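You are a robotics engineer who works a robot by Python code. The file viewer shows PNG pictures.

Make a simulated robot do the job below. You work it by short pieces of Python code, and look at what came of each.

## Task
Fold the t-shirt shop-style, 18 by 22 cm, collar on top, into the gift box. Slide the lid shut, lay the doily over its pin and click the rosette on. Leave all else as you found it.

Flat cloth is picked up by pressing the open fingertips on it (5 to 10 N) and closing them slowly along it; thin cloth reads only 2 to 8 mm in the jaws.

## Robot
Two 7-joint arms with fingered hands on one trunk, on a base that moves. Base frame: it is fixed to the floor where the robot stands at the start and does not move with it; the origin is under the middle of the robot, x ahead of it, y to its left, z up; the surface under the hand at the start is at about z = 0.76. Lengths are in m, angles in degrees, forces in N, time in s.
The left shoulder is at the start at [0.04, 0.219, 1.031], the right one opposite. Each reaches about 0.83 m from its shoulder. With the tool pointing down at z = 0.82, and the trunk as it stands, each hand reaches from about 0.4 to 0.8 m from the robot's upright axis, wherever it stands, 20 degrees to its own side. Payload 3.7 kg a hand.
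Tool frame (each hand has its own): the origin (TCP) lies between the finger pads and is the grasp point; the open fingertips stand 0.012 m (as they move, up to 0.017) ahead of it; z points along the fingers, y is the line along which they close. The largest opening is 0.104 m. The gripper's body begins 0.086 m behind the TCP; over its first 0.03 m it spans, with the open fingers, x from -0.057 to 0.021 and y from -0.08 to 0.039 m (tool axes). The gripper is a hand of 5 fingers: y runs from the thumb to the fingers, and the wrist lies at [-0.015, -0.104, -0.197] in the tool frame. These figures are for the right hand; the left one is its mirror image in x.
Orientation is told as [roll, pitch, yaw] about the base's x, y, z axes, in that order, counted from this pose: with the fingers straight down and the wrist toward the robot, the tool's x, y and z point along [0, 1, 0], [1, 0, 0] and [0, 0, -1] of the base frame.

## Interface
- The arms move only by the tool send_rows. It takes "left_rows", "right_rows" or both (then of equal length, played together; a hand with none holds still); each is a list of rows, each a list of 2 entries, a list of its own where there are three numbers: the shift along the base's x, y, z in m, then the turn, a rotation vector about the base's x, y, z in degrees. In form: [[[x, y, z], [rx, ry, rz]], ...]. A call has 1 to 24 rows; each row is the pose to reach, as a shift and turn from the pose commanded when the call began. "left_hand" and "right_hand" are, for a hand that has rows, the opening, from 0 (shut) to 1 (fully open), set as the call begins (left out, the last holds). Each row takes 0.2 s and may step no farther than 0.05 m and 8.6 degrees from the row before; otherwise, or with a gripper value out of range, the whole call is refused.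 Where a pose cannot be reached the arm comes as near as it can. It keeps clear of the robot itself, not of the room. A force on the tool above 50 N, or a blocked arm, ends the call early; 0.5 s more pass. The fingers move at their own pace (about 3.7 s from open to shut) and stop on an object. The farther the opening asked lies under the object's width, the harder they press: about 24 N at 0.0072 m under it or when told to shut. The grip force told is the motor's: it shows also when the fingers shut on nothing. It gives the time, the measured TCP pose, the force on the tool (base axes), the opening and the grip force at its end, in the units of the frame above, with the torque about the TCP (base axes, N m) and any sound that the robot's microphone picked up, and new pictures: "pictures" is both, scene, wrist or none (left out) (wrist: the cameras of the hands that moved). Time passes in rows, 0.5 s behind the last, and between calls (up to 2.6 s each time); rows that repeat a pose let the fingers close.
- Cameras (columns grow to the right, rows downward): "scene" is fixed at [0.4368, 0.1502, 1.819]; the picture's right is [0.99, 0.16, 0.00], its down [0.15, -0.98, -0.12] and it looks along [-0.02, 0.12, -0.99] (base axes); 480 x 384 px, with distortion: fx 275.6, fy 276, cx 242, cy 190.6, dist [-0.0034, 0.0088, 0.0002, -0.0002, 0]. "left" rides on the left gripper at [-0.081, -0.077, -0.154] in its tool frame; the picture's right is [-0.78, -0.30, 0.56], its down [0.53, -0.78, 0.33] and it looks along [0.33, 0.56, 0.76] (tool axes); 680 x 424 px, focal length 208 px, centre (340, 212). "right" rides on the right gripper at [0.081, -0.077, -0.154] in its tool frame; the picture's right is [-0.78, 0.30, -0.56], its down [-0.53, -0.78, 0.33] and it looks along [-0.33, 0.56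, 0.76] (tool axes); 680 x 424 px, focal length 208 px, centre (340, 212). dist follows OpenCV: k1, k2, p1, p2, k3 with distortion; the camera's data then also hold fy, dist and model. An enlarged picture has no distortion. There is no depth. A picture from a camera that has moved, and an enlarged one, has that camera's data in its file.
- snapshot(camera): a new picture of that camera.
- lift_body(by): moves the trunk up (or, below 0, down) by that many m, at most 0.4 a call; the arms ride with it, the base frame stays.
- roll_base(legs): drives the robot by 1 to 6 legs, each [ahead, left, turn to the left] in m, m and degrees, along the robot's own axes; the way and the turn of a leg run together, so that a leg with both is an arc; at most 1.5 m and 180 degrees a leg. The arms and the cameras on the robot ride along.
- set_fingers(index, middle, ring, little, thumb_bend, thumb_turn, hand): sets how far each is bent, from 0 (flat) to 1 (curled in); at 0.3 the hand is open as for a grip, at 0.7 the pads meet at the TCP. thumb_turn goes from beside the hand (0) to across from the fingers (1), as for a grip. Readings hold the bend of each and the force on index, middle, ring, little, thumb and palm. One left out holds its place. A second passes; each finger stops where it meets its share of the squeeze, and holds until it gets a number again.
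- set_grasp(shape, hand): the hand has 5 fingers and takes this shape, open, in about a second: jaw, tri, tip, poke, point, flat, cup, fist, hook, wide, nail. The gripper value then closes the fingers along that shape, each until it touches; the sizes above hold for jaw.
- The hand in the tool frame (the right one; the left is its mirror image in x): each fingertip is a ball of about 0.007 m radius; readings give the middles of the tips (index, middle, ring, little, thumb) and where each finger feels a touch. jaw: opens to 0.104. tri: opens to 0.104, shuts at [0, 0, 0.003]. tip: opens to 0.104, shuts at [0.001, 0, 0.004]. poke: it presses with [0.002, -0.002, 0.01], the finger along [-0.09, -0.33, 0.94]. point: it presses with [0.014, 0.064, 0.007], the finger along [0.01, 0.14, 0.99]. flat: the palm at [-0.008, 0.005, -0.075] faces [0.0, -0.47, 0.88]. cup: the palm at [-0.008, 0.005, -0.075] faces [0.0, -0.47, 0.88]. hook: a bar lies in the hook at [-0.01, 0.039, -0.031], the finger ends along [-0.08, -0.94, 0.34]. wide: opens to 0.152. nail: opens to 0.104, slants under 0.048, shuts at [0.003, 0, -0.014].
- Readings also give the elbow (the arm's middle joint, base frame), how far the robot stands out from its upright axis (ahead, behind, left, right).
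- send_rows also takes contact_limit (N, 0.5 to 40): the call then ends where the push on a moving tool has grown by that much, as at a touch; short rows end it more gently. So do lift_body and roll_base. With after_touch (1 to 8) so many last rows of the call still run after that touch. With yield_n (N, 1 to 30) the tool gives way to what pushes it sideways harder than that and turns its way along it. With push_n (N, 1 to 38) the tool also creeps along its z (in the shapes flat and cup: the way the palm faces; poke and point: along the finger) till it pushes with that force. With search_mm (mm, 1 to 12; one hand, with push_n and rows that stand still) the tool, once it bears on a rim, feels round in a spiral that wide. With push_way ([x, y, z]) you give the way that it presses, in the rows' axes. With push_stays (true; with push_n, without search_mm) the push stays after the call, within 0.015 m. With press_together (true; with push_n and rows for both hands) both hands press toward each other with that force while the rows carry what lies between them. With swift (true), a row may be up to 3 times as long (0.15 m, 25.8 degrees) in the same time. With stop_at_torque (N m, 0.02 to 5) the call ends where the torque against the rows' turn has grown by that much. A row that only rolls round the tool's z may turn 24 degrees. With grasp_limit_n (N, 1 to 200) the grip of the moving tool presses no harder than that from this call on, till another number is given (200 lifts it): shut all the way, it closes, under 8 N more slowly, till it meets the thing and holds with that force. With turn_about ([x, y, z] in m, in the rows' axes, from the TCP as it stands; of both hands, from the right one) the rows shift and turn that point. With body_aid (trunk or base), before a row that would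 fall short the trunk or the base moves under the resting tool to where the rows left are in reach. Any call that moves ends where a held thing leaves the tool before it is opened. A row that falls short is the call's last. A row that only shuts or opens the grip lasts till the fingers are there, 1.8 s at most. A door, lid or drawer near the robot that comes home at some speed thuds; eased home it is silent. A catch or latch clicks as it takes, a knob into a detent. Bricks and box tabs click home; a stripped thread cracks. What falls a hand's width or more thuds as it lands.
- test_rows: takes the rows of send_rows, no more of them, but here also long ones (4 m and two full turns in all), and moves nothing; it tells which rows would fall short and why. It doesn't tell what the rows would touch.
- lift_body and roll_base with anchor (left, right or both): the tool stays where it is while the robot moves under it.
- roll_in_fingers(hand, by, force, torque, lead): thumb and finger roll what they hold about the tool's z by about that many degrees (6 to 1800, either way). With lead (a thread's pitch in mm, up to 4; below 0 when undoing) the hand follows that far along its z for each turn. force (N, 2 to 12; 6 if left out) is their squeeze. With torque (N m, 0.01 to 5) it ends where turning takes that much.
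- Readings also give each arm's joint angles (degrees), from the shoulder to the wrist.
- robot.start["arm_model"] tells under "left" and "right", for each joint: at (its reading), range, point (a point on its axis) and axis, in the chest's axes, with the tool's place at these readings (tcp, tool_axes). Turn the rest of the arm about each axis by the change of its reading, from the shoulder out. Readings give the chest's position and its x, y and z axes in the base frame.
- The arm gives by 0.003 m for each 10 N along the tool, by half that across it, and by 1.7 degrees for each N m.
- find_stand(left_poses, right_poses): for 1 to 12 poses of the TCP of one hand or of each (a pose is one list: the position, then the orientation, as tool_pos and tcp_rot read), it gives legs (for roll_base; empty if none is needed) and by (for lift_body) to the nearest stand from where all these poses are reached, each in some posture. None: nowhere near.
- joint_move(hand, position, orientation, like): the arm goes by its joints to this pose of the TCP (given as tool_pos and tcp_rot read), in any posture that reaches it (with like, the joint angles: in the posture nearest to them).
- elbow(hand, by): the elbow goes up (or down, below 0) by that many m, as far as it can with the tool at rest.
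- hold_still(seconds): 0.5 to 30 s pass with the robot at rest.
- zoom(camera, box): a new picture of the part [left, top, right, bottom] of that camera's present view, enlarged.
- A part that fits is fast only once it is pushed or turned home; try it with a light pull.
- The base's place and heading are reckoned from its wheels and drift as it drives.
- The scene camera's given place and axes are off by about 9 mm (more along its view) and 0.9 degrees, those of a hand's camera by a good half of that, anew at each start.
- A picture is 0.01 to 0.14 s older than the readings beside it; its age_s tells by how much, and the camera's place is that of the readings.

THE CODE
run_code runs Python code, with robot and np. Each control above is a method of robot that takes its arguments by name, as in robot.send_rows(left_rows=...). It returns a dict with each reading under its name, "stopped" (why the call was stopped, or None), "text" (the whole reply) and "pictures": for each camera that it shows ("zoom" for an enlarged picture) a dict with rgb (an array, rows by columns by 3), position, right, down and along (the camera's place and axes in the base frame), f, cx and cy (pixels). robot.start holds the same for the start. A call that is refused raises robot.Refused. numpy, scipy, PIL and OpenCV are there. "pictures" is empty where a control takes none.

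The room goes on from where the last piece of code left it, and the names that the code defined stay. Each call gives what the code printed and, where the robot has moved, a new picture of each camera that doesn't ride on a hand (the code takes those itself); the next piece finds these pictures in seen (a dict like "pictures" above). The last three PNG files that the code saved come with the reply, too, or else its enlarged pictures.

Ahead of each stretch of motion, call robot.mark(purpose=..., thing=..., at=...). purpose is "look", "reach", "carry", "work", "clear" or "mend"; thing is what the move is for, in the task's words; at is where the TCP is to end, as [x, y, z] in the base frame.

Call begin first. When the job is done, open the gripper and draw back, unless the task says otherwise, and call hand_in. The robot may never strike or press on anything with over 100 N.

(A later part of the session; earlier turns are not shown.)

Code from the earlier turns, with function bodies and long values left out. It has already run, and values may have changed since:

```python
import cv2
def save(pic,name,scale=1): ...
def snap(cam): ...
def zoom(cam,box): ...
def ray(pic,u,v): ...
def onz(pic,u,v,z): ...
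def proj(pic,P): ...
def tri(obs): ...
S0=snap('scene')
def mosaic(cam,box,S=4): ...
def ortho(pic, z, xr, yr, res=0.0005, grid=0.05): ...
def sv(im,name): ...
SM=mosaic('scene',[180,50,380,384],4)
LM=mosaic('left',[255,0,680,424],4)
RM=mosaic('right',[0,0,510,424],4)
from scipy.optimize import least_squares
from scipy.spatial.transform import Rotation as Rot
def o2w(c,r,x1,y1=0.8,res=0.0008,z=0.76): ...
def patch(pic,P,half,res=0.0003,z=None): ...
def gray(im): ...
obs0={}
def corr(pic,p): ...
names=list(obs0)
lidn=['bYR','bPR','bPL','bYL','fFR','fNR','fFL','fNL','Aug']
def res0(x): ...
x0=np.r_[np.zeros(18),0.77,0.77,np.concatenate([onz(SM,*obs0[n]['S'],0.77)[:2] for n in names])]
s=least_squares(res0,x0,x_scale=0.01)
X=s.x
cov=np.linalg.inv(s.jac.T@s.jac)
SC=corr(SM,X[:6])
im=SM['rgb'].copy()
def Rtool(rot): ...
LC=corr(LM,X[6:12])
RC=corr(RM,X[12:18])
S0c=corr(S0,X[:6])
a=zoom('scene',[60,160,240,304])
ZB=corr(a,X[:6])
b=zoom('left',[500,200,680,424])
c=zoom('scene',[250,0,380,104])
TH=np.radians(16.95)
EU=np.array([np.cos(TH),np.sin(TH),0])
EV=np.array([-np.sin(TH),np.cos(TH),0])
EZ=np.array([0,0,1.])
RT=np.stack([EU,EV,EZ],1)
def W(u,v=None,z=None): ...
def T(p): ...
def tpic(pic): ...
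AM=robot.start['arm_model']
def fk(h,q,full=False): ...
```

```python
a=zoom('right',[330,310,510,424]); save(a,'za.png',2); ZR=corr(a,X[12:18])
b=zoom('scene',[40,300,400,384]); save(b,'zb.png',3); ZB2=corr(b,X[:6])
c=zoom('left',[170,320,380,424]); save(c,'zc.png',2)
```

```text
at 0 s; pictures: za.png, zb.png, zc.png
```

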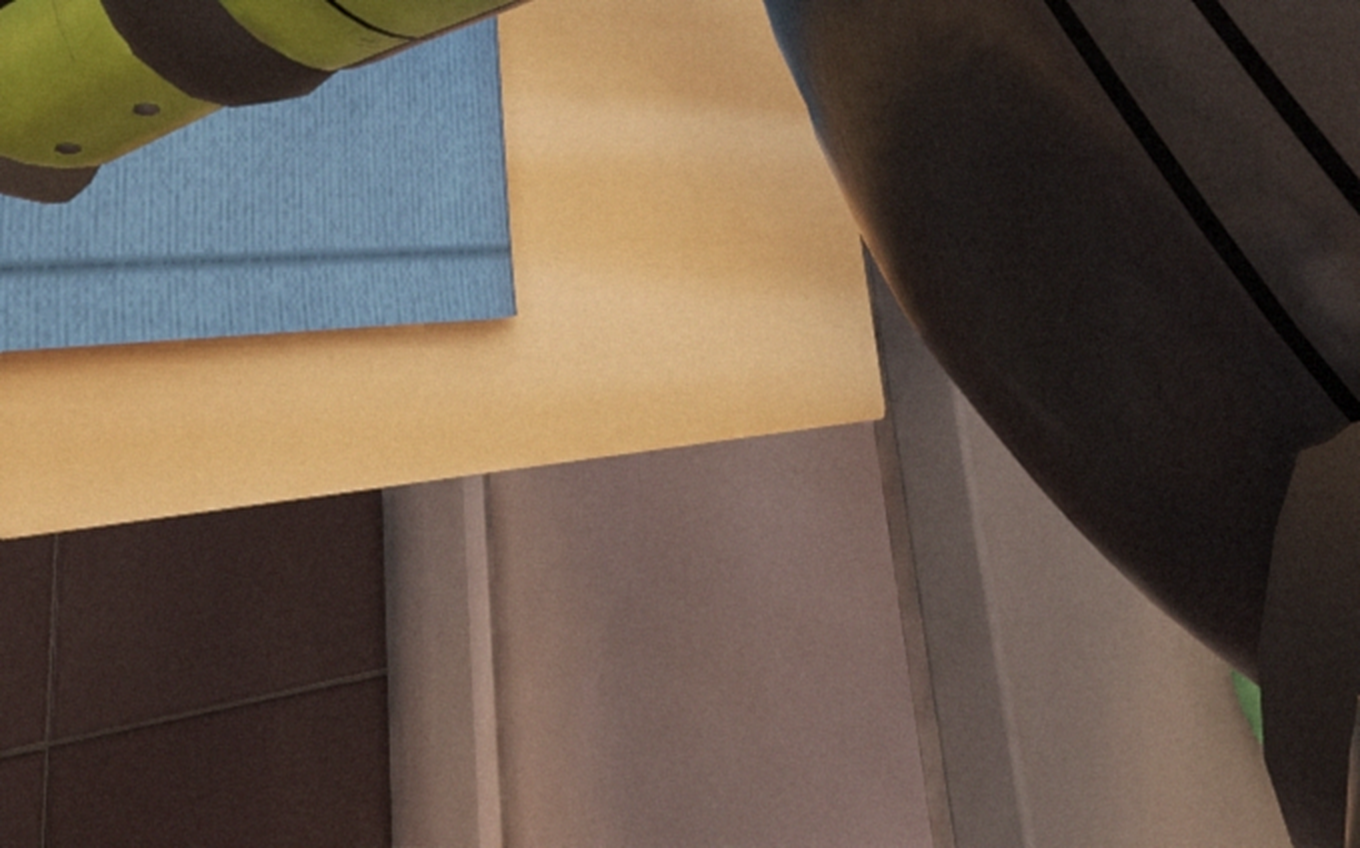

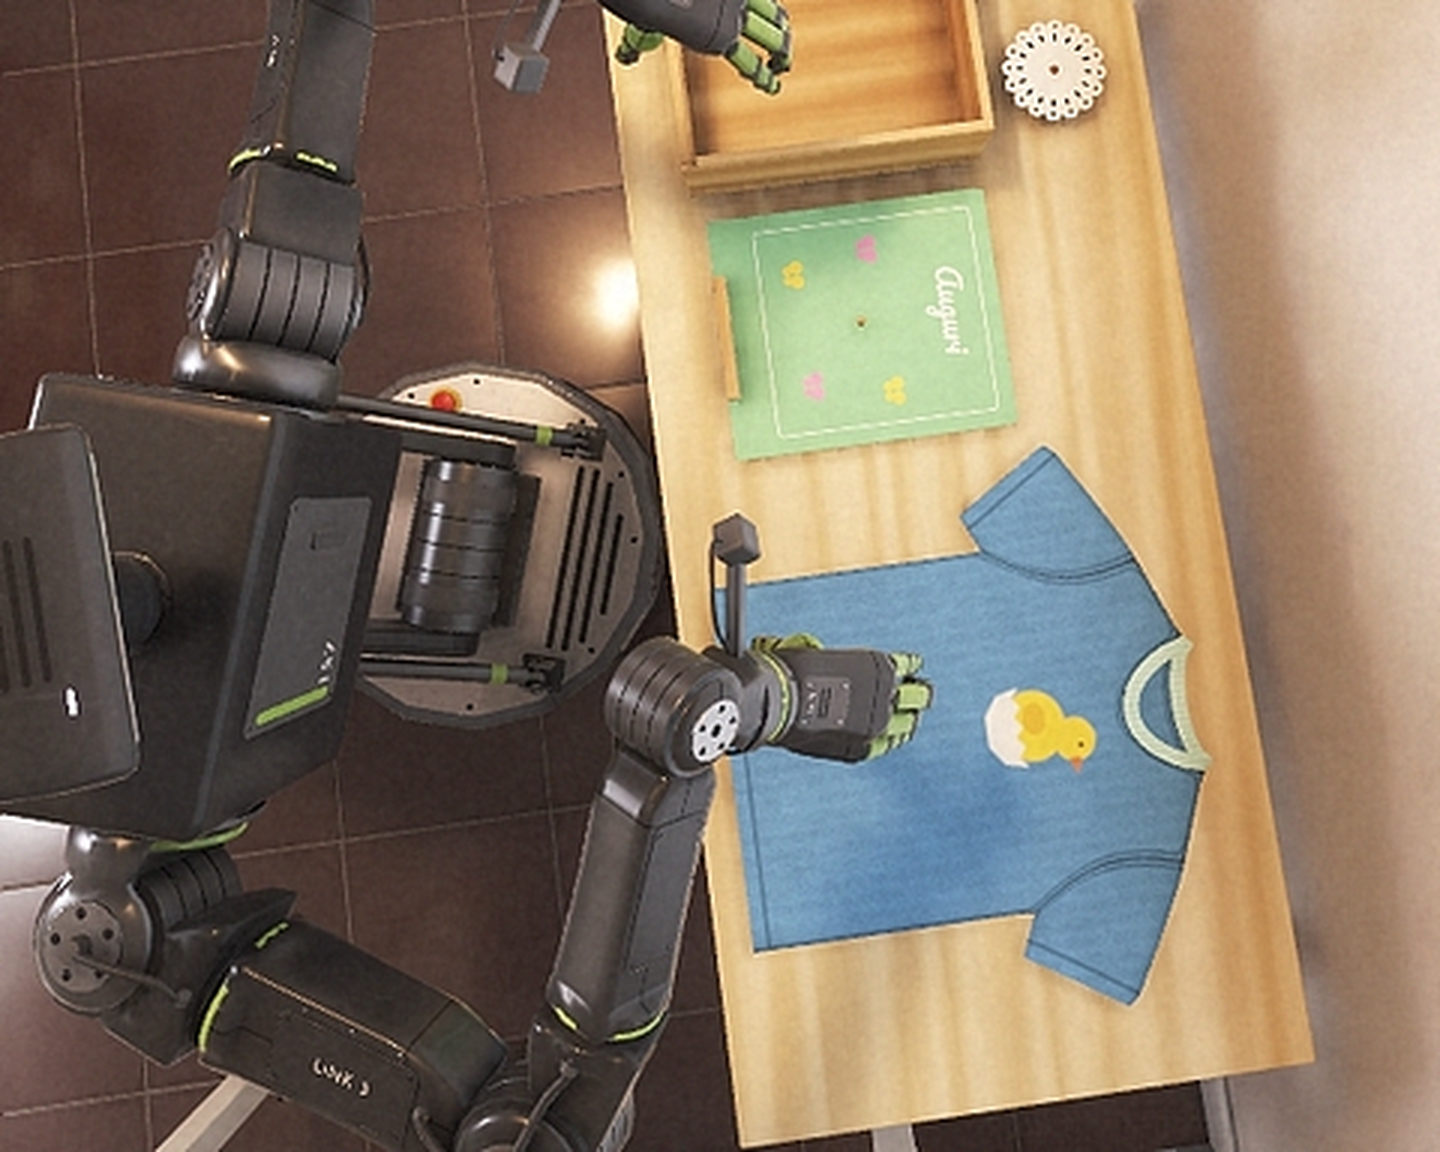

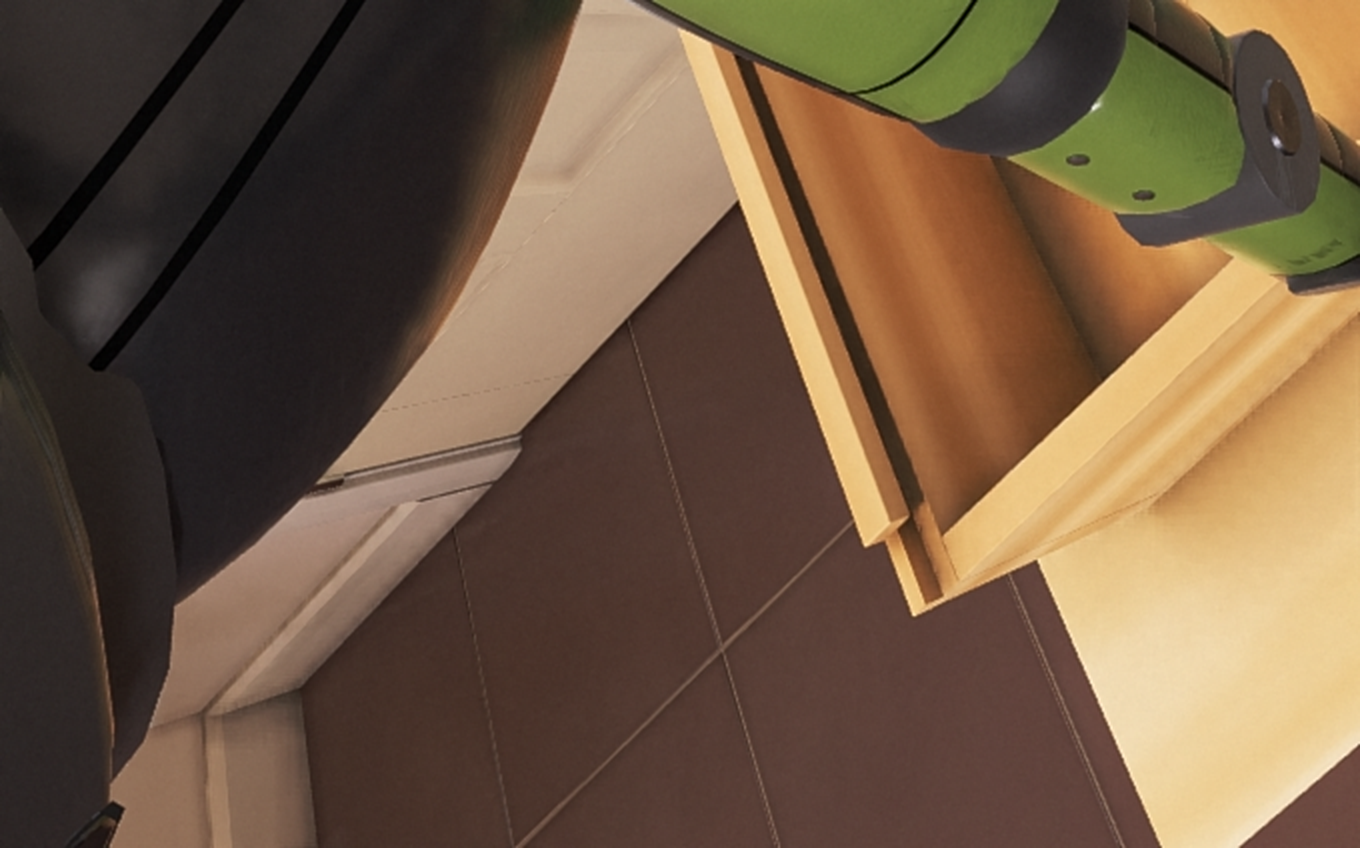

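```python
def sym(pic,a,b,s):
    f=lambda z:[onz(pic,a[0]/s,a[1]/s,z[0])[1]+onz(pic,b[0]/s,b[1]/s,z[0])[1]-0.004]
    z=least_squares(f,[1.0]).x[0]; return onz(pic,a[0]/s,a[1]/s,z),onz(pic,b[0]/s,b[1]/s,z)
print('top',sym(ZB,(340,272),(215,950),2.5)); print('bot',sym(ZB,(540,305),(435,845),2.5))
print('strut',sym(ZB,(840,315),(770,705),2.5)); print('base',sym(ZB,(660,183),(660,795),2.5))
print('cyl',sym(ZB,(725,365),(680,630),2.5))
sv(ortho(tpic(SC),0.86,(0.3,0.87),(0.0,0.65),0.0005),'o1.png')
sv(ortho(tpic(LC),0.86,(0.3,0.87),(0.0,0.65),0.0005),'o2.png')
```

```text
top (array([0.0722, 0.1396, 1.0509]), array([ 0.08  , -0.1356,  1.0509]))
bot (array([0.0921, 0.1381, 0.8732]), array([ 0.094 , -0.1341,  0.8732]))
strut (array([0.1192, 0.1654, 0.2591]), array([ 0.1207, -0.1614,  0.2591]))
base (array([-0.053 ,  0.2514,  0.2582]), array([ 0.0446, -0.2474,  0.2582]))
cyl (array([0.0437, 0.1095, 0.3073]), array([ 0.048 , -0.1055,  0.3073]))
at 0 s; pictures: o1.png, o2.png
```

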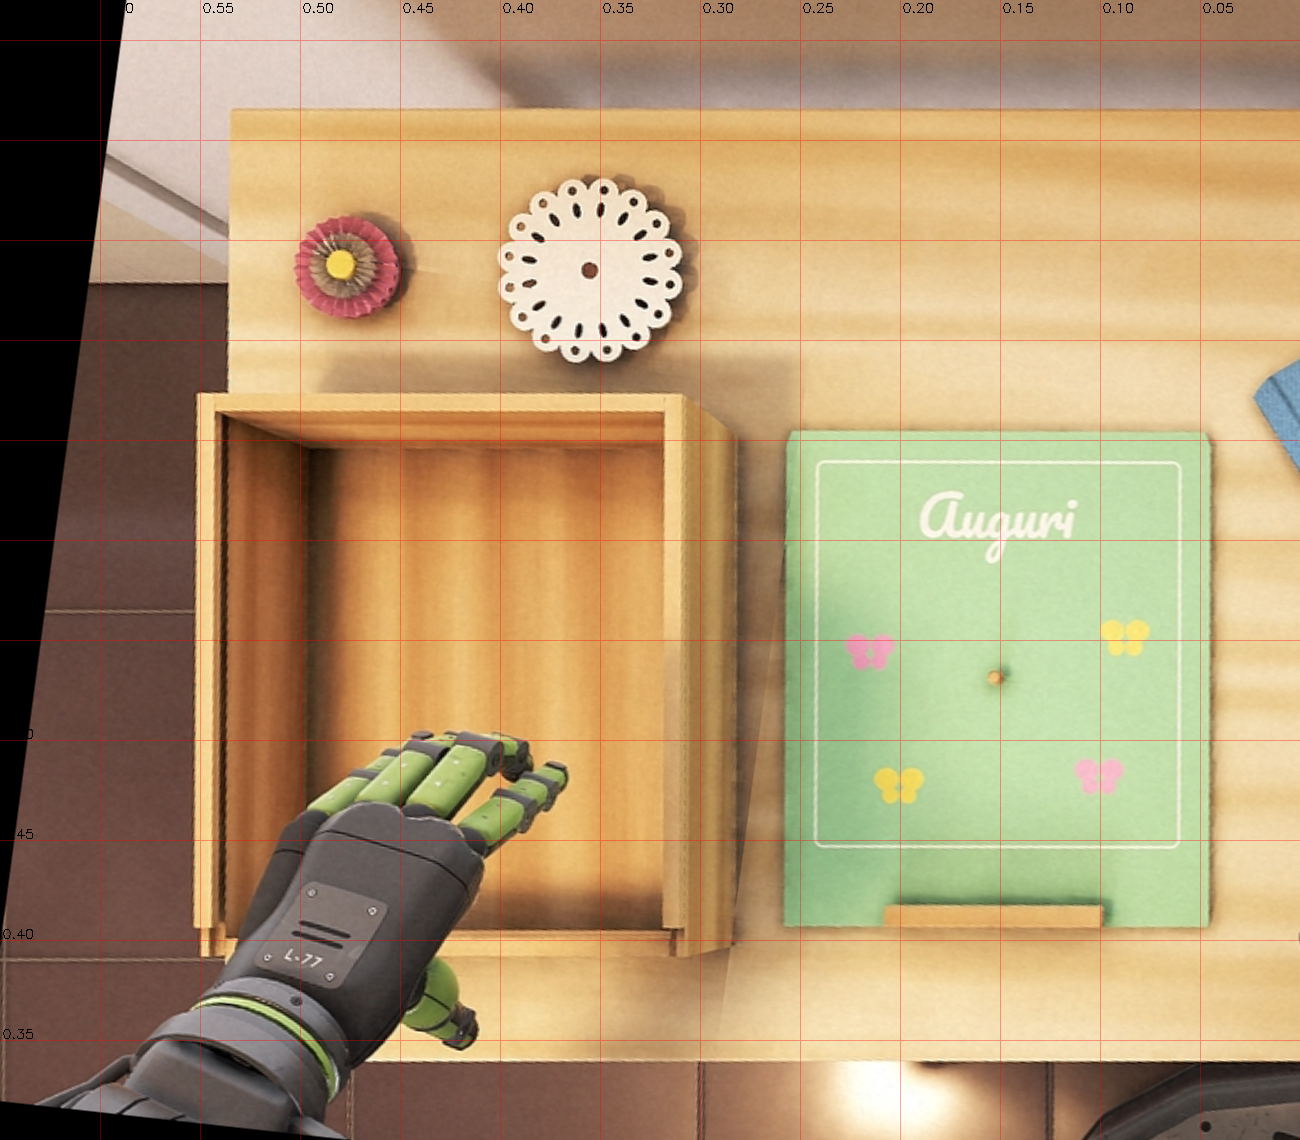

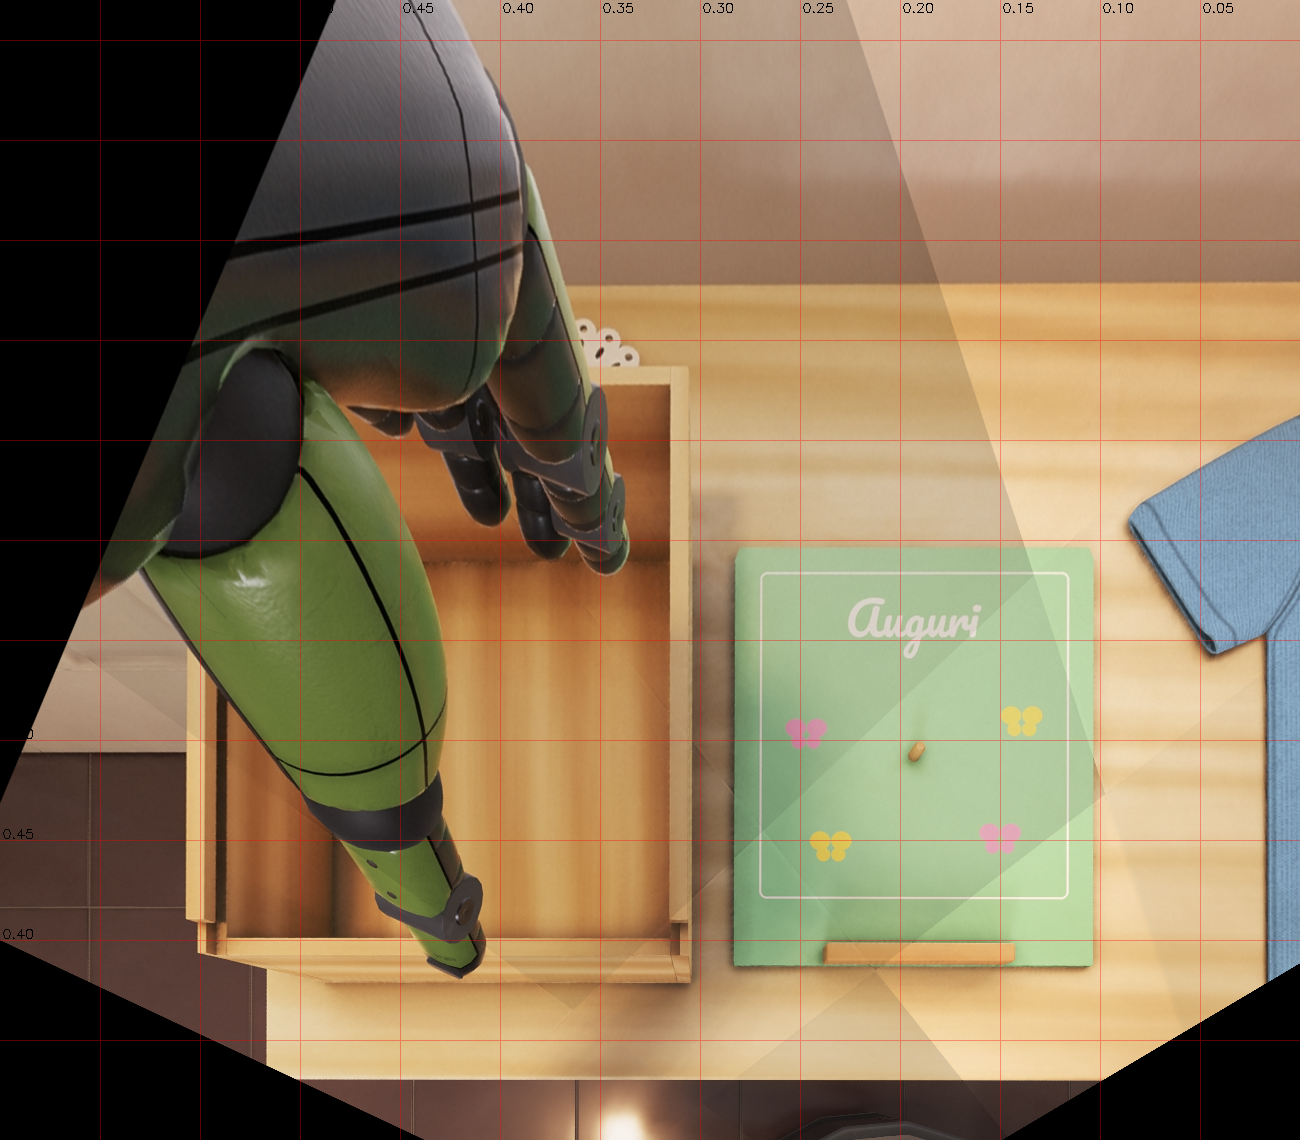

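```python
A0=np.array([[0,1,0],[1,0,0],[0,0,-1.]])
def rz(a): return Rot.from_euler('z',a,degrees=True).as_matrix()
def rx(a): return Rot.from_euler('x',a,degrees=True).as_matrix()
def ry(a): return Rot.from_euler('y',a,degrees=True).as_matrix()
def ori(yaw=0,tu=0,tv=0):
    # table-frame tool axes; tu: hand (wrist) leans to +u, tv: leans to +v
    return rx(-tv)@ry(tu)@rz(yaw)@A0
def rod(a,t):
    K=np.array([[0,-a[2],a[1]],[a[2],0,-a[0]],[-a[1],a[0],0]]); return np.eye(3)+np.sin(t)*K+(1-np.cos(t))*K@K
_M={}
for h in AM:
    m=AM[h]; ax=np.array(m['axis']); ax/=np.linalg.norm(ax,axis=1)[:,None]
    U,_,Vt=np.linalg.svd(np.array(m['tool_axes']).T)
    _M[h]=(ax,np.array(m['point']),np.array(m['at']),np.array(m['tcp']),U@Vt,np.array(m['range']))
def fk(h,q):
    ax,pt,at,tcp,TA,_=_M[h]; R=np.eye(3); t=np.zeros(3); pts=np.zeros((7,3));axs=np.zeros((7,3))
    for i in range(7):
        a=R@ax[i]; p=R@pt[i]+t; pts[i]=p;axs[i]=a
        Ri=rod(a,np.radians(q[i]-at[i])); R=Ri@R; t=Ri@(t-p)+p
    return R@tcp+t,R@TA,pts,axs
def ik(h,P,A,q0,n=60,mid=0.0):
    rg=_M[h][5]; q=np.array(q0,float); c=rg.mean(1); w=(rg[:,1]-rg[:,0])/2
    for it in range(n):
        p,a,pts,axs=fk(h,q)
        e=np.r_[P-p,0.2*Rot.from_matrix(A@a.T).as_rotvec()]
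        J=np.vstack([np.cross(axs,p-pts).T,0.2*axs.T])
        Jp=J.T@np.linalg.inv(J@J.T+1e-4*np.eye(6))
        g=-((q-c)/w)**7*0.15
        dq=Jp@e+((np.eye(7)-Jp@J)@g if it<n-10 else 0)
        s=np.abs(dq).max()
        if s>0.3: dq*=0.3/s
        q=np.clip(q+np.degrees(dq),rg[:,0],rg[:,1])
        if s<2e-3 and np.linalg.norm(e)<3e-4: break
    p,a,pts,axs=fk(h,q)
    err=np.linalg.norm(np.r_[P-p,0.2*Rot.from_matrix(A@a.T).as_rotvec()])
    return q,err,pts
def tochest(st,P,A):
    # st=(u,v,heading rel. table,chest z)
    R=rz(st[2]); return R.T@(np.array(P)-[st[0],st[1],st[3]]),R.T@A
def check(h,st,poses,q0,verbose=True):
    q=np.array(q0); out=[]
    for P,A in poses:
        p,a=tochest(st,P,A); q,err,pts=ik(h,p,a,q)
        rg=_M[h][5]; mg=np.minimum(q-rg[:,0],rg[:,1]-q)
        el=rz(st[2])@pts[3]+[st[0],st[1],st[3]]; wr=rz(st[2])@pts[5]+[st[0],st[1],st[3]]
        out.append((err,mg.min()))
        if verbose: print(h,np.round(P,3),'err %.3f'%err,np.round(q).astype(int),'mg %d'%mg.min(),'el',np.round(el,2),'wr',np.round(wr,2),'wr_ch',np.round(pts[5],2))
    return q,out
qL=robot.start['left_joint angles'];qR=robot.start['right_joint angles']
for st in [(0.10,-0.17,-10,1.10),(0.12,-0.17,-17,1.10)]:
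    print(st)
    Lp=[((0.55,0.15,1.0),ori(-40,-5)),((0.76,-0.139,0.85),ori(-75,-15)),((0.76,-0.139,0.78),ori(-75,-15)),((0.76,-0.10,1.15),ori(-75,-15,20)),((0.76,-0.32,0.96),ori(-75,-15,10)),((0.76,-0.14,0.80),ori(-75,-15,30))]
    Rp=[((0.42,-0.139,0.95),ori(40,0)),((0.385,-0.139,0.85),ori(85,0)),((0.385,-0.139,0.78),ori(85,0)),((0.385,-0.10,1.15),ori(85,0,-20)),((0.385,-0.32,0.96),ori(85,0,0)),((0.385,-0.14,0.80),ori(85,0,30))]
    check('left',st,Lp,qL);check('right',st,Rp,qR)
```

```text
(0.1, -0.17, -10, 1.1)
left [0.55 0.15 1.  ] err 0.000 [-23  80  48 116  96 -75  -9] mg 27 el [0.23 0.35 1.06] wr [0.46 0.23 1.19] wr_ch [0.29 0.46 0.09]
left [ 0.76  -0.139  0.85 ] err 0.109 [-66 147  46  71 151 -24 -65] mg 0 el [0.46 0.15 1.2 ] wr [0.7  0.01 1.11] wr_ch [0.56 0.28 0.01]
left [ 0.76  -0.139  0.78 ] err 0.184 [-66 147  44  71 158 -17 -75] mg 0 el [0.46 0.15 1.2 ] wr [0.69 0.01 1.1 ] wr_ch [0.55 0.28 0.  ]
left [ 0.76 -0.1   1.15] err 0.000 [-63 141  77  58 145 -57 -55] mg 2 el [0.44 0.18 1.21] wr [0.7  0.06 1.29] wr_ch [0.55 0.33 0.19]
left [ 0.76 -0.32  0.96] err 0.215 [-66 147  63  66 133 -26 -37] mg 0 el [0.46 0.15 1.21] wr [ 0.7  -0.02  1.19] wr_ch [0.56 0.26 0.09]
left [ 0.76 -0.14  0.8 ] err 0.435 [ -66  119   80  103  164   -8 -109] mg 0 el [0.38 0.27 1.17] wr [0.57 0.06 1.21] wr_ch [0.42 0.31 0.11]
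right [ 0.42  -0.139  0.95 ] err 0.000 [ 102   15  -90  127 -113   70 -111] mg 17 el [ 0.39 -0.51  1.16] wr [ 0.35 -0.22  1.15] wr_ch [ 0.25 -0.    0.05]
right [ 0.385 -0.139  0.85 ] err 0.000 [ 108   13 -118  122  -99   25 -162] mg 9 el [ 0.39 -0.5   1.19] wr [ 0.39 -0.24  1.05] wr_ch [ 0.3  -0.02 -0.05]
right [ 0.385 -0.139  0.78 ] err 0.000 [ 103    7 -128  118 -122   17 -144] mg 18 el [ 0.4  -0.47  1.16] wr [ 0.39 -0.24  0.98] wr_ch [ 0.3  -0.02 -0.12]
right [ 0.385 -0.1    1.15 ] err 0.000 [ 160   14 -127  112 -144  -34  -77] mg 9 el [ 0.21 -0.48  1.39] wr [ 0.39 -0.27  1.3 ] wr_ch [ 0.3  -0.04  0.2 ]
right [ 0.385 -0.32   0.96 ] err 0.088 [ 157   26 -147  131 -164  -31  -95] mg 0 el [ 0.2  -0.55  1.36] wr [ 0.38 -0.38  1.19] wr_ch [ 0.31 -0.16  0.09]
right [ 0.385 -0.14   0.8  ] err 0.092 [ 143  -23 -142  108 -164  -16  -58] mg 0 el [ 0.31 -0.29  1.32] wr [ 0.43 -0.18  1.08] wr_ch [ 0.32  0.05 -0.02]
(0.12, -0.17, -17, 1.1)
left [0.55 0.15 1.  ] err 0.000 [-32  66  69 123  94 -89  -9] mg 21 el [0.26 0.33 1.  ] wr [0.46 0.23 1.19] wr_ch [0.21 0.48 0.09]
left [ 0.76  -0.139  0.85 ] err 0.029 [-66 140  41  83 140 -19 -55] mg 0 el [0.5  0.14 1.19] wr [ 0.7  -0.03  1.06] wr_ch [ 0.51  0.3  -0.04]
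left [ 0.76  -0.139  0.78 ] err 0.119 [-66 142  40  82 149 -11 -66] mg 0 el [0.51 0.13 1.19] wr [ 0.7  -0.04  1.06] wr_ch [ 0.52  0.3  -0.04]
left [ 0.76 -0.1   1.15] err 0.000 [-54 127  68  73 142 -52 -49] mg 12 el [0.45 0.21 1.22] wr [0.7  0.06 1.29] wr_ch [0.48 0.39 0.19]
left [ 0.76 -0.32  0.96] err 0.105 [-66 147  59  74 125 -23 -27] mg 0 el [0.51 0.1  1.2 ] wr [ 0.71 -0.11  1.16] wr_ch [0.55 0.23 0.06]
left [ 0.76 -0.14  0.8 ] err 0.475 [ -66  100   84  118  164   -3 -117] mg 0 el [0.38 0.3  1.13] wr [0.55 0.07 1.2 ] wr_ch [0.34 0.36 0.1 ]
right [ 0.42  -0.139  0.95 ] err 0.000 [ 103    8  -89  126 -112   68 -112] mg 18 el [ 0.38 -0.51  1.17] wr [ 0.35 -0.22  1.15] wr_ch [0.23 0.02 0.05]
right [ 0.385 -0.139  0.85 ] err 0.000 [ 107    7 -116  121  -96   25 -166] mg 6 el [ 0.38 -0.5   1.18] wr [ 0.39 -0.24  1.05] wr_ch [ 0.28  0.01 -0.05]
right [ 0.385 -0.139  0.78 ] err 0.000 [ 105   -1 -129  117 -122   14 -142] mg 17 el [ 0.39 -0.46  1.17] wr [ 0.39 -0.24  0.98] wr_ch [ 0.28  0.01 -0.12]
right [ 0.385 -0.1    1.15 ] err 0.000 [ 159   10 -122  111 -142  -36  -79] mg 10 el [ 0.2  -0.47  1.39] wr [ 0.39 -0.27  1.3 ] wr_ch [ 0.29 -0.01  0.2 ]
right [ 0.385 -0.32   0.96 ] err 0.044 [ 153   21 -147  128 -164  -32  -97] mg 0 el [ 0.21 -0.54  1.36] wr [ 0.39 -0.4   1.17] wr_ch [ 0.32 -0.14  0.07]
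right [ 0.385 -0.14   0.8  ] err 0.119 [ 147  -23 -136  108 -164  -16  -59] mg 0 el [ 0.29 -0.31  1.33] wr [ 0.43 -0.19  1.1 ] wr_ch [0.3  0.07 0.  ]
at 0 s; pictures: none, as the robot has not moved
```

```python
Z0={}
for h in AM:
    P,A,pts,axs=fk(h,np.zeros(7)); sg=1 if h=='left' else -1
    S=pts[1].copy(); E=pts[3].copy(); E[1]=S[1]; Wc=pts[5].copy(); wt=A.T@(Wc-P); Wc[1]=S[1]
    Z0[h]=(S,E,Wc,wt,A,sg)
def wrap(a): return (a+180)%360-180
def ikall(h,P,A,ns=72):
    S,E,Wc,wt,Az,sg=Z0[h]; rg=_M[h][5]
    Wt=P+A@wt; d=np.linalg.norm(Wt-S)
    qs=np.linspace(6,150,289); 
    w=Wc-E; c=np.cos(np.radians(qs)); s=np.sin(np.radians(qs))
    WW=np.stack([c*w[0]-s*w[2],0*c,s*w[0]+c*w[2]],1)+E-S; dd=np.linalg.norm(WW,axis=1)
    if d>dd.max() or d<dd.min(): return np.zeros((0,7)),np.zeros((0,3)),Wt
    q4=np.interp(-d,-dd,qs); R4=ry(-q4); w0=R4@w+E-S
    n=(Wt-S)/d; R0=Rot.align_vectors([n],[w0/np.linalg.norm(w0)])[0]
    Rs=Rot.from_rotvec(np.outer(np.linspace(0,2*np.pi,ns,endpoint=False),n))*R0
    e=Rs.as_euler('YXZ',degrees=True); el=Rs.apply(E-S)+S
    Rw=(Rs*Rot.from_matrix(R4)).inv()*Rot.from_matrix(A@Az.T)
    g=Rw.as_euler('ZYZ',degrees=True)
    out=[];els=[]
    for e_ in (e,np.stack([e[:,0]+180,180-e[:,1],e[:,2]+180],1)):
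        for g_ in (g,np.stack([g[:,0]+180,-g[:,1],g[:,2]+180],1)):
            q=np.stack([-e_[:,0],sg*e_[:,1],sg*e_[:,2],np.full(ns,q4),sg*g_[:,0],-g_[:,1],sg*g_[:,2]],1); q=wrap(q)
            ok=((q>=rg[:,0])&(q<=rg[:,1])).all(1); out.append(q[ok]); els.append(el[ok])
    return np.vstack(out),np.vstack(els),Wt
import warnings; warnings.filterwarnings('ignore')
def plan(h,st,poses,q0=None,verbose=True,zmin=0.86):
    # best joint path by dynamic programming
    rg=_M[h][5]; layers=[]
    for P,A in poses:
        p,a=tochest(st,P,A); Q,EL,Wt=ikall(h,p,a)
        if len(Q):
            elw=EL@rz(st[2]).T+[st[0],st[1],st[3]]
            ok=~((elw[:,0]>0.27)&(elw[:,2]<zmin))&~((EL[:,0]<0.17)&(np.abs(EL[:,1])<0.21)); Q=Q[ok];elw=elw[ok]
        if not len(Q):
            if verbose: print(h,'unreachable',np.round(P,3),'d',np.linalg.norm(Wt-Z0[h][0]))
            return None
        mg=np.minimum(Q-rg[:,0],rg[:,1]-Q).min(1); layers.append((Q,elw,mg,Wt))
    cost=None;back=[]
    for i,(Q,elw,mg,Wt) in enumerate(layers):
        c=3000/(mg+2)+np.maximum(0,elw[:,2]-st[3])*300+np.maximum(0,20-np.abs(Q[:,5]))*3
        if cost is None: cost=c+(0 if q0 is None else np.linalg.norm(Q-q0,axis=1)**2/100)
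        else:
            D=np.linalg.norm(Q[:,None]-layers[i-1][0][None],axis=2)**2/40+cost[None]; back.append(D.argmin(1)); cost=c+D.min(1)
    k=cost.argmin(); tot=cost[k]; idx=[k]
    for b in back[::-1]: k=b[k]; idx.append(k)
    idx=idx[::-1]
    if verbose:
        for (P,A),(Q,elw,mg,Wt),k in zip(poses,layers,idx): print(h[0],np.round(P,3),np.round(Q[k]).astype(int),'mg %d'%mg[k],'el',np.round(elw[k],2),'wr_ch',np.round(Wt,2))
    return tot,[l[0][k] for l,k in zip(layers,idx)]
for h,q in(('left',qL),('right',qR)):
    P,A,_,_=fk(h,q); Q,_,_=ikall(h,P,A,720); print(Q[np.abs(Q-q).sum(1).argmin()],q)
for st in [(0.12,-0.17,-17,1.05),(0.12,-0.1,-30,1.05)]:
    print(st)
    plan('left',st,Lp,qL);plan('right',st,Rp,qR)
```

```text
[-38.2633  74.5381  83.051  119.4967  90.1139 -97.9987  14.4751] [-38.7, 74.5, 83.3, 119.5, 90.1, -97.8, 14.5]
[ 100.1673   15.0316  -78.2213   98.3887 -115.1021   97.7244 -100.6025] [100.3, 15.0, -78.5, 98.4, -115.0, 97.5, -100.5]
(0.12, -0.17, -17, 1.05)
l [0.55 0.15 1.  ] [ 74 113 -51 119 114 -67 -14] mg 25 el [0.21 0.34 1.09] wr_ch [0.21 0.48 0.14]
l [ 0.76  -0.139  0.85 ] [ 73  48 -67  84  85 -57 -32] mg 58 el [0.5  0.18 0.99] wr_ch [ 0.51  0.3  -0.01]
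l [ 0.76  -0.139  0.78 ] [ 65  47 -66  82  81 -50 -35] mg 61 el [0.49 0.17 0.96] wr_ch [ 0.51  0.3  -0.08]
l [ 0.76 -0.1   1.15] [ 95  44 -46  66 100 -80 -33] mg 34 el [0.51 0.16 1.09] wr_ch [0.48 0.39 0.24]
l [ 0.76 -0.32  0.96] [ 79  20 -53  69  72 -64 -21] mg 43 el [0.54 0.03 1.01] wr_ch [0.56 0.15 0.08]
l [ 0.76 -0.14  0.8 ] [ 38  42 -28  79 101 -48 -60] mg 63 el [0.44 0.17 0.87] wr_ch [ 0.49  0.37 -0.14]
r [ 0.42  -0.139  0.95 ] [ 89   4 -69 123  69 -90  58] mg 20 el [ 0.4  -0.49  1.05] wr_ch [0.23 0.02 0.1 ]
r [ 0.385 -0.139  0.85 ] [ 74  12 -77 122  78 -70   5] mg 22 el [ 0.37 -0.53  0.97] wr_ch [ 0.28  0.01 -0.  ]
r [ 0.385 -0.139  0.78 ] [ 68  14 -85 120  70 -63   1] mg 24 el [ 0.35 -0.53  0.93] wr_ch [ 0.28  0.01 -0.07]
r [ 0.385 -0.1    1.15 ] [100   6 -50 104 108 -70   8] mg 28 el [ 0.38 -0.5   1.12] wr_ch [ 0.29 -0.01  0.25]
r [ 0.385 -0.32   0.96 ] [ 77  39 -51 125 110 -85 -15] mg 19 el [ 0.28 -0.65  1.  ] wr_ch [ 0.33 -0.17  0.11]
r [ 0.385 -0.14   0.8  ] [ 80  -7 -88 107  78 -89  11] mg 15 el [ 0.4  -0.42  1.  ] wr_ch [ 0.25  0.11 -0.03]
(0.12, -0.1, -30, 1.05)
l [0.55 0.15 1.  ] [ 81 129 -53 131 114 -67  -4] mg 13 el [0.23 0.38 1.09] wr_ch [0.13 0.46 0.14]
l [ 0.76  -0.139  0.85 ] [ 70  59 -64  94  78 -56 -18] mg 50 el [0.54 0.21 1.  ] wr_ch [ 0.47  0.35 -0.01]
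l [ 0.76  -0.139  0.78 ] [ 60  58 -63  92  73 -48 -19] mg 52 el [0.53 0.21 0.97] wr_ch [ 0.47  0.35 -0.08]
l [ 0.76 -0.1   1.15] [ 92  56 -42  79  95 -79 -21] mg 35 el [0.55 0.2  1.07] wr_ch [0.42 0.43 0.24]
l [ 0.76 -0.32  0.96] [ 76  29 -49  75  64 -67 -12] mg 48 el [0.57 0.05 0.99] wr_ch [0.54 0.22 0.08]
l [ 0.76 -0.14  0.8 ] [ 23  49 -16  91  93 -41 -48] mg 53 el [0.47 0.22 0.87] wr_ch [ 0.43  0.41 -0.14]
r [ 0.42  -0.139  0.95 ] [ 89   8 -69 121  75 -81  43] mg 22 el [ 0.31 -0.49  1.05] wr_ch [0.26 0.01 0.1 ]
r [ 0.385 -0.139  0.85 ] [ 74  12 -76 117  89 -70 -14] mg 27 el [ 0.28 -0.51  0.97] wr_ch [ 0.31  0.01 -0.  ]
r [ 0.385 -0.139  0.78 ] [ 73  14 -88 115  84 -59 -18] mg 28 el [ 0.27 -0.51  0.96] wr_ch [ 0.31  0.01 -0.07]
r [ 0.385 -0.1    1.15 ] [102   7 -54  98 124 -69 -11] mg 30 el [ 0.3  -0.49  1.13] wr_ch [ 0.32 -0.01  0.25]
r [ 0.385 -0.32   0.96 ] [ 86  37 -64 111 119 -84 -38] mg 30 el [ 0.18 -0.6   1.04] wr_ch [ 0.4  -0.15  0.11]
r [ 0.385 -0.14   0.8  ] [ 85  -6 -91 108  82 -84  -2] mg 17 el [ 0.34 -0.42  1.02] wr_ch [ 0.25  0.11 -0.03]
at 0 s; pictures: none, as the robot has not moved
```

```python
def Lpath(): return [((0.758,-0.139,0.84),ori(-80,0)),((0.758,-0.139,0.78),ori(-80,0)),((0.758,-0.11,0.95),ori(-80,0,10)),((0.758,-0.05,1.15),ori(-80,-5,25)),((0.758,-0.16,1.06),ori(-80,-5,20)),((0.758,-0.26,0.96),ori(-80,-5,15)),((0.758,-0.08,0.80),ori(-80,0,30))]
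def Rpath(): return [((0.382,-0.139,0.84),ori(85,0)),((0.382,-0.139,0.78),ori(85,0)),((0.382,-0.11,0.95),ori(85,0,-5)),((0.382,-0.05,1.15),ori(85,0,-15)),((0.382,-0.16,1.06),ori(85,0,-10)),((0.382,-0.26,0.96),ori(85,0,0)),((0.382,-0.08,0.80),ori(85,0,25))]
for st in [(0.13,-0.12,-17,1.03),(0.125,-0.08,-25,1.03),(0.115,-0.05,-32,1.03)]:
    print(st)
    plan('left',st,Lpath());plan('right',st,Rpath())
```

```text
(0.13, -0.12, -17, 1.03)
l [ 0.758 -0.139  0.84 ] [ 89  37 -87  65 111 -62 -40] mg 52 el [0.54 0.16 1.03] wr_ch [0.57 0.27 0.01]
l [ 0.758 -0.139  0.78 ] [ 83  36 -87  64 109 -57 -43] mg 54 el [0.54 0.16 1.  ] wr_ch [ 0.57  0.27 -0.05]
l [ 0.758 -0.11   0.95 ] [ 92  42 -74  66 115 -71 -40] mg 44 el [0.53 0.19 1.05] wr_ch [0.55 0.32 0.1 ]
l [ 0.758 -0.05   1.15 ] [108  43 -66  51 124 -83 -43] mg 32 el [0.51 0.2  1.11] wr_ch [0.51 0.42 0.25]
l [ 0.758 -0.16   1.06 ] [ 98  37 -68  63 115 -69 -35] mg 46 el [0.53 0.17 1.08] wr_ch [0.54 0.3  0.18]
l [ 0.758 -0.26   0.96 ] [ 88  24 -66  61 100 -62 -31] mg 47 el [0.55 0.1  1.03] wr_ch [0.58 0.19 0.09]
l [ 0.758 -0.08   0.8  ] [ 52  43 -40  65 117 -65 -65] mg 46 el [0.48 0.22 0.9 ] wr_ch [ 0.53  0.4  -0.11]
r [ 0.382 -0.139  0.84 ] [ 77  22 -76 129  84 -67   2] mg 15 el [ 0.35 -0.53  0.97] wr_ch [ 0.28 -0.04  0.01]
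r [ 0.382 -0.139  0.78 ] [ 72  24 -85 128  76 -61   0] mg 16 el [ 0.34 -0.53  0.94] wr_ch [ 0.28 -0.04 -0.05]
r [ 0.382 -0.11   0.95 ] [ 88  17 -65 124  98 -69   7] mg 20 el [ 0.38 -0.5   1.03] wr_ch [ 0.28 -0.03  0.11]
r [ 0.382 -0.05   1.15 ] [108   4 -50  99 113 -73   8] mg 27 el [ 0.39 -0.44  1.14] wr_ch [ 0.27 -0.    0.28]
r [ 0.382 -0.16   1.06 ] [ 90  19 -45 117 112 -82   4] mg 27 el [ 0.37 -0.52  1.04] wr_ch [ 0.3  -0.09  0.21]
r [ 0.382 -0.26   0.96 ] [ 76  35 -45 126 110 -90  -9] mg 17 el [ 0.3  -0.58  0.98] wr_ch [ 0.32 -0.16  0.13]
r [ 0.382 -0.08   0.8  ] [ 80  -6 -85 111  78 -88  13] mg 16 el [ 0.41 -0.38  0.98] wr_ch [ 0.24  0.1  -0.01]
(0.125, -0.08, -25, 1.03)
l [ 0.758 -0.139  0.84 ] [ 87  44 -84  71 106 -61 -33] mg 53 el [0.56 0.18 1.02] wr_ch [0.55 0.31 0.01]
l [ 0.758 -0.139  0.78 ] [ 80  43 -83  70 104 -56 -35] mg 58 el [0.56 0.18 0.99] wr_ch [ 0.55  0.31 -0.05]
l [ 0.758 -0.11   0.95 ] [ 89  50 -69  72 110 -70 -33] mg 44 el [0.55 0.22 1.03] wr_ch [0.53 0.36 0.1 ]
l [ 0.758 -0.05   1.15 ] [106  52 -61  60 118 -81 -35] mg 34 el [0.53 0.23 1.1 ] wr_ch [0.47 0.45 0.25]
l [ 0.758 -0.16   1.06 ] [ 92  43 -57  69 104 -71 -27] mg 43 el [0.56 0.18 1.05] wr_ch [0.52 0.34 0.18]
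l [ 0.758 -0.26   0.96 ] [ 83  29 -57  65  90 -65 -25] mg 50 el [0.57 0.1  1.01] wr_ch [0.57 0.23 0.09]
l [ 0.758 -0.08   0.8  ] [ 42  48 -29  73 112 -62 -59] mg 52 el [0.49 0.24 0.88] wr_ch [ 0.49  0.44 -0.11]
r [ 0.382 -0.139  0.84 ] [ 77  22 -76 123  92 -68 -11] mg 20 el [ 0.29 -0.51  0.97] wr_ch [ 0.31 -0.04  0.01]
r [ 0.382 -0.139  0.78 ] [ 73  23 -84 122  85 -61 -14] mg 21 el [ 0.28 -0.52  0.94] wr_ch [ 0.31 -0.04 -0.05]
r [ 0.382 -0.11   0.95 ] [ 88  17 -66 119 104 -70  -6] mg 24 el [ 0.32 -0.49  1.03] wr_ch [ 0.3  -0.03  0.11]
r [ 0.382 -0.05   1.15 ] [107   4 -51  96 120 -74  -2] mg 27 el [ 0.34 -0.43  1.14] wr_ch [ 0.29 -0.    0.28]
r [ 0.382 -0.16   1.06 ] [ 92  20 -50 110 119 -81 -10] mg 33 el [ 0.3  -0.51  1.05] wr_ch [ 0.33 -0.09  0.21]
r [ 0.382 -0.26   0.96 ] [ 80  35 -52 117 114 -89 -23] mg 26 el [ 0.24 -0.56  1.  ] wr_ch [ 0.36 -0.15  0.13]
r [ 0.382 -0.08   0.8  ] [ 84  -5 -87 111  82 -83   5] mg 17 el [ 0.37 -0.38  1.  ] wr_ch [ 0.24  0.1  -0.01]
(0.115, -0.05, -32, 1.03)
l [ 0.758 -0.139  0.84 ] [ 89  51 -87  74 106 -59 -30] mg 56 el [0.57 0.19 1.03] wr_ch [0.53 0.35 0.01]
l [ 0.758 -0.139  0.78 ] [ 81  50 -86  73 104 -53 -32] mg 59 el [0.57 0.19 1.  ] wr_ch [ 0.53  0.35 -0.05]
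l [ 0.758 -0.11   0.95 ] [ 90  57 -71  75 110 -68 -31] mg 47 el [0.56 0.23 1.04] wr_ch [0.5  0.41 0.1 ]
l [ 0.758 -0.05   1.15 ] [104  57 -57  65 113 -81 -31] mg 33 el [0.55 0.24 1.09] wr_ch [0.43 0.48 0.25]
l [ 0.758 -0.16   1.06 ] [ 90  48 -52  72 100 -72 -24] mg 42 el [0.57 0.18 1.04] wr_ch [0.5  0.38 0.18]
l [ 0.758 -0.26   0.96 ] [ 81  34 -53  67  86 -66 -22] mg 49 el [0.58 0.11 1.  ] wr_ch [0.56 0.28 0.09]
l [ 0.758 -0.08   0.8  ] [ 34  51 -18  76 108 -61 -56] mg 53 el [0.5  0.25 0.87] wr_ch [ 0.46  0.47 -0.11]
r [ 0.382 -0.139  0.84 ] [ 81  20 -80 116 100 -66 -23] mg 27 el [ 0.24 -0.49  0.99] wr_ch [ 0.33 -0.02  0.01]
r [ 0.382 -0.139  0.78 ] [ 77  20 -87 115  94 -59 -27] mg 28 el [ 0.23 -0.49  0.96] wr_ch [ 0.33 -0.02 -0.05]
r [ 0.382 -0.11   0.95 ] [ 90  15 -69 112 112 -69 -18] mg 31 el [ 0.26 -0.48  1.04] wr_ch [ 0.33 -0.01  0.11]
r [ 0.382 -0.05   1.15 ] [111   5 -58  90 131 -71 -16] mg 27 el [ 0.27 -0.42  1.16] wr_ch [0.31 0.01 0.28]
r [ 0.382 -0.16   1.06 ] [ 98  20 -59 102 127 -79 -24] mg 36 el [ 0.24 -0.5   1.08] wr_ch [ 0.36 -0.07  0.21]
r [ 0.382 -0.26   0.96 ] [ 88  32 -63 107 120 -86 -36] mg 29 el [ 0.19 -0.54  1.03] wr_ch [ 0.4  -0.12  0.13]
r [ 0.382 -0.08   0.8  ] [ 88  -6 -90 107  87 -79  -4] mg 16 el [ 0.33 -0.38  1.02] wr_ch [ 0.25  0.11 -0.01]
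at 0 s; pictures: none, as the robot has not moved
```

```python
last={'r':robot.start}
def rd(r,hands=('left','right'),extra=()):
    last['r']=r
    print('t',r['clock'],'stopped',r['stopped'])
    for h in hands:
        p=T(r[h+'_tool_pos'])
        print(' ',h,'uvz',np.round(p,4),'rot',r[h+'_tcp_rot'],'F',np.round(T(r[h+'_contact_force']),1),'M',np.round(T(r[h+'_moment']),2),'w',r[h+'_width'],'g',r[h+'_gripper_force'],'ff',r[h+'_finger forces'])
        print('     q',r[h+'_joint angles'],'el',np.round(T(r[h+'_elbow']),3))
        for e in extra: print('    ',e,r.get(h+'_'+e))
    known=('clock','left_','right_','trunk','robot x','stands','chest')
    for line in r['text'].split('\n'):
        if not line.startswith(known): print('  >',line)
    return r
def pose(h,r=None):
    r=r or last['r']; return T(r[h+'_tool_pos']),RT.T@Rtool(r[h+'_tcp_rot'])
def eul(A): return Rot.from_matrix(RT@A@A0.T).as_euler('xyz',degrees=True).tolist()
def stance(r=None):
    r=r or last['r']; c=T(r['chest position']); a=np.array(r['chest axes'][0])
    return (c[0],c[1],np.degrees(np.arctan2(a[1],a[0])-TH),c[2])
def leg_to(u,v,hd):
    x,y,h0=last['r']['robot x, y, heading']; d=rz(-h0)@(W(u,v,0)-[x,y,0]); th=np.radians(hd+np.degrees(TH)-h0)
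    if abs(th)<1e-4: return [d[0],d[1],0.0]
    M=np.array([[np.sin(th),-(1-np.cos(th))],[1-np.cos(th),np.sin(th)]])/th
    a=np.linalg.solve(M,d[:2]); return [float(a[0]),float(a[1]),float(np.degrees(th))]
lg=leg_to(0.13,-0.08,-25); print(lg)
robot.mark(purpose='reach',thing='t-shirt',at=W(0.758,-0.139,0.78).tolist())
r=rd(robot.roll_base(legs=[lg])); print(stance(),r['robot x, y, heading'],r['stands out'])
L1=snap('left');R1=snap('right'); save(L1,'L1.png',2);save(R1,'R1.png',2)
```

```text
[0.1471861426647065, -0.028897167062102175, -8.05]
t 1.9 stopped None
  left uvz [0.6039 0.2132 0.9847] rot [-0.3, -0.1, -7.5] F [ 0.3  0.  -0.1] M [-0.02  0.04 -0.01] w 0.1037 g 0.1 ff [0.0, 0.0, 0.1, 0.0, 0.1, 0.1]
     q [-38.7, 74.5, 83.2, 119.5, 90.1, -97.8, 14.6] el [0.35  0.403 0.978]
  right uvz [ 0.5801 -0.27    0.9588] rot [-0.1, 0.2, -8.3] F [-0.1  0.  -0.1] M [-0.01 -0.02  0.  ] w 0.1037 g 0.1 ff [0.0, 0.0, 0.1, 0.0, 0.0, 0.1]
     q [100.3, 15.0, -78.5, 98.4, -115.0, 97.5, -100.5] el [ 0.322 -0.48   1.091]
(np.float64(0.12844265358247675), np.float64(-0.07730391154845836), np.float64(-24.801356064465807), np.float64(1.0305)) [0.1453, -0.039, -8.0] [0.57, 0.41, 0.59, 0.34]
at 2 s; pictures: scene, L1.png, R1.png
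```

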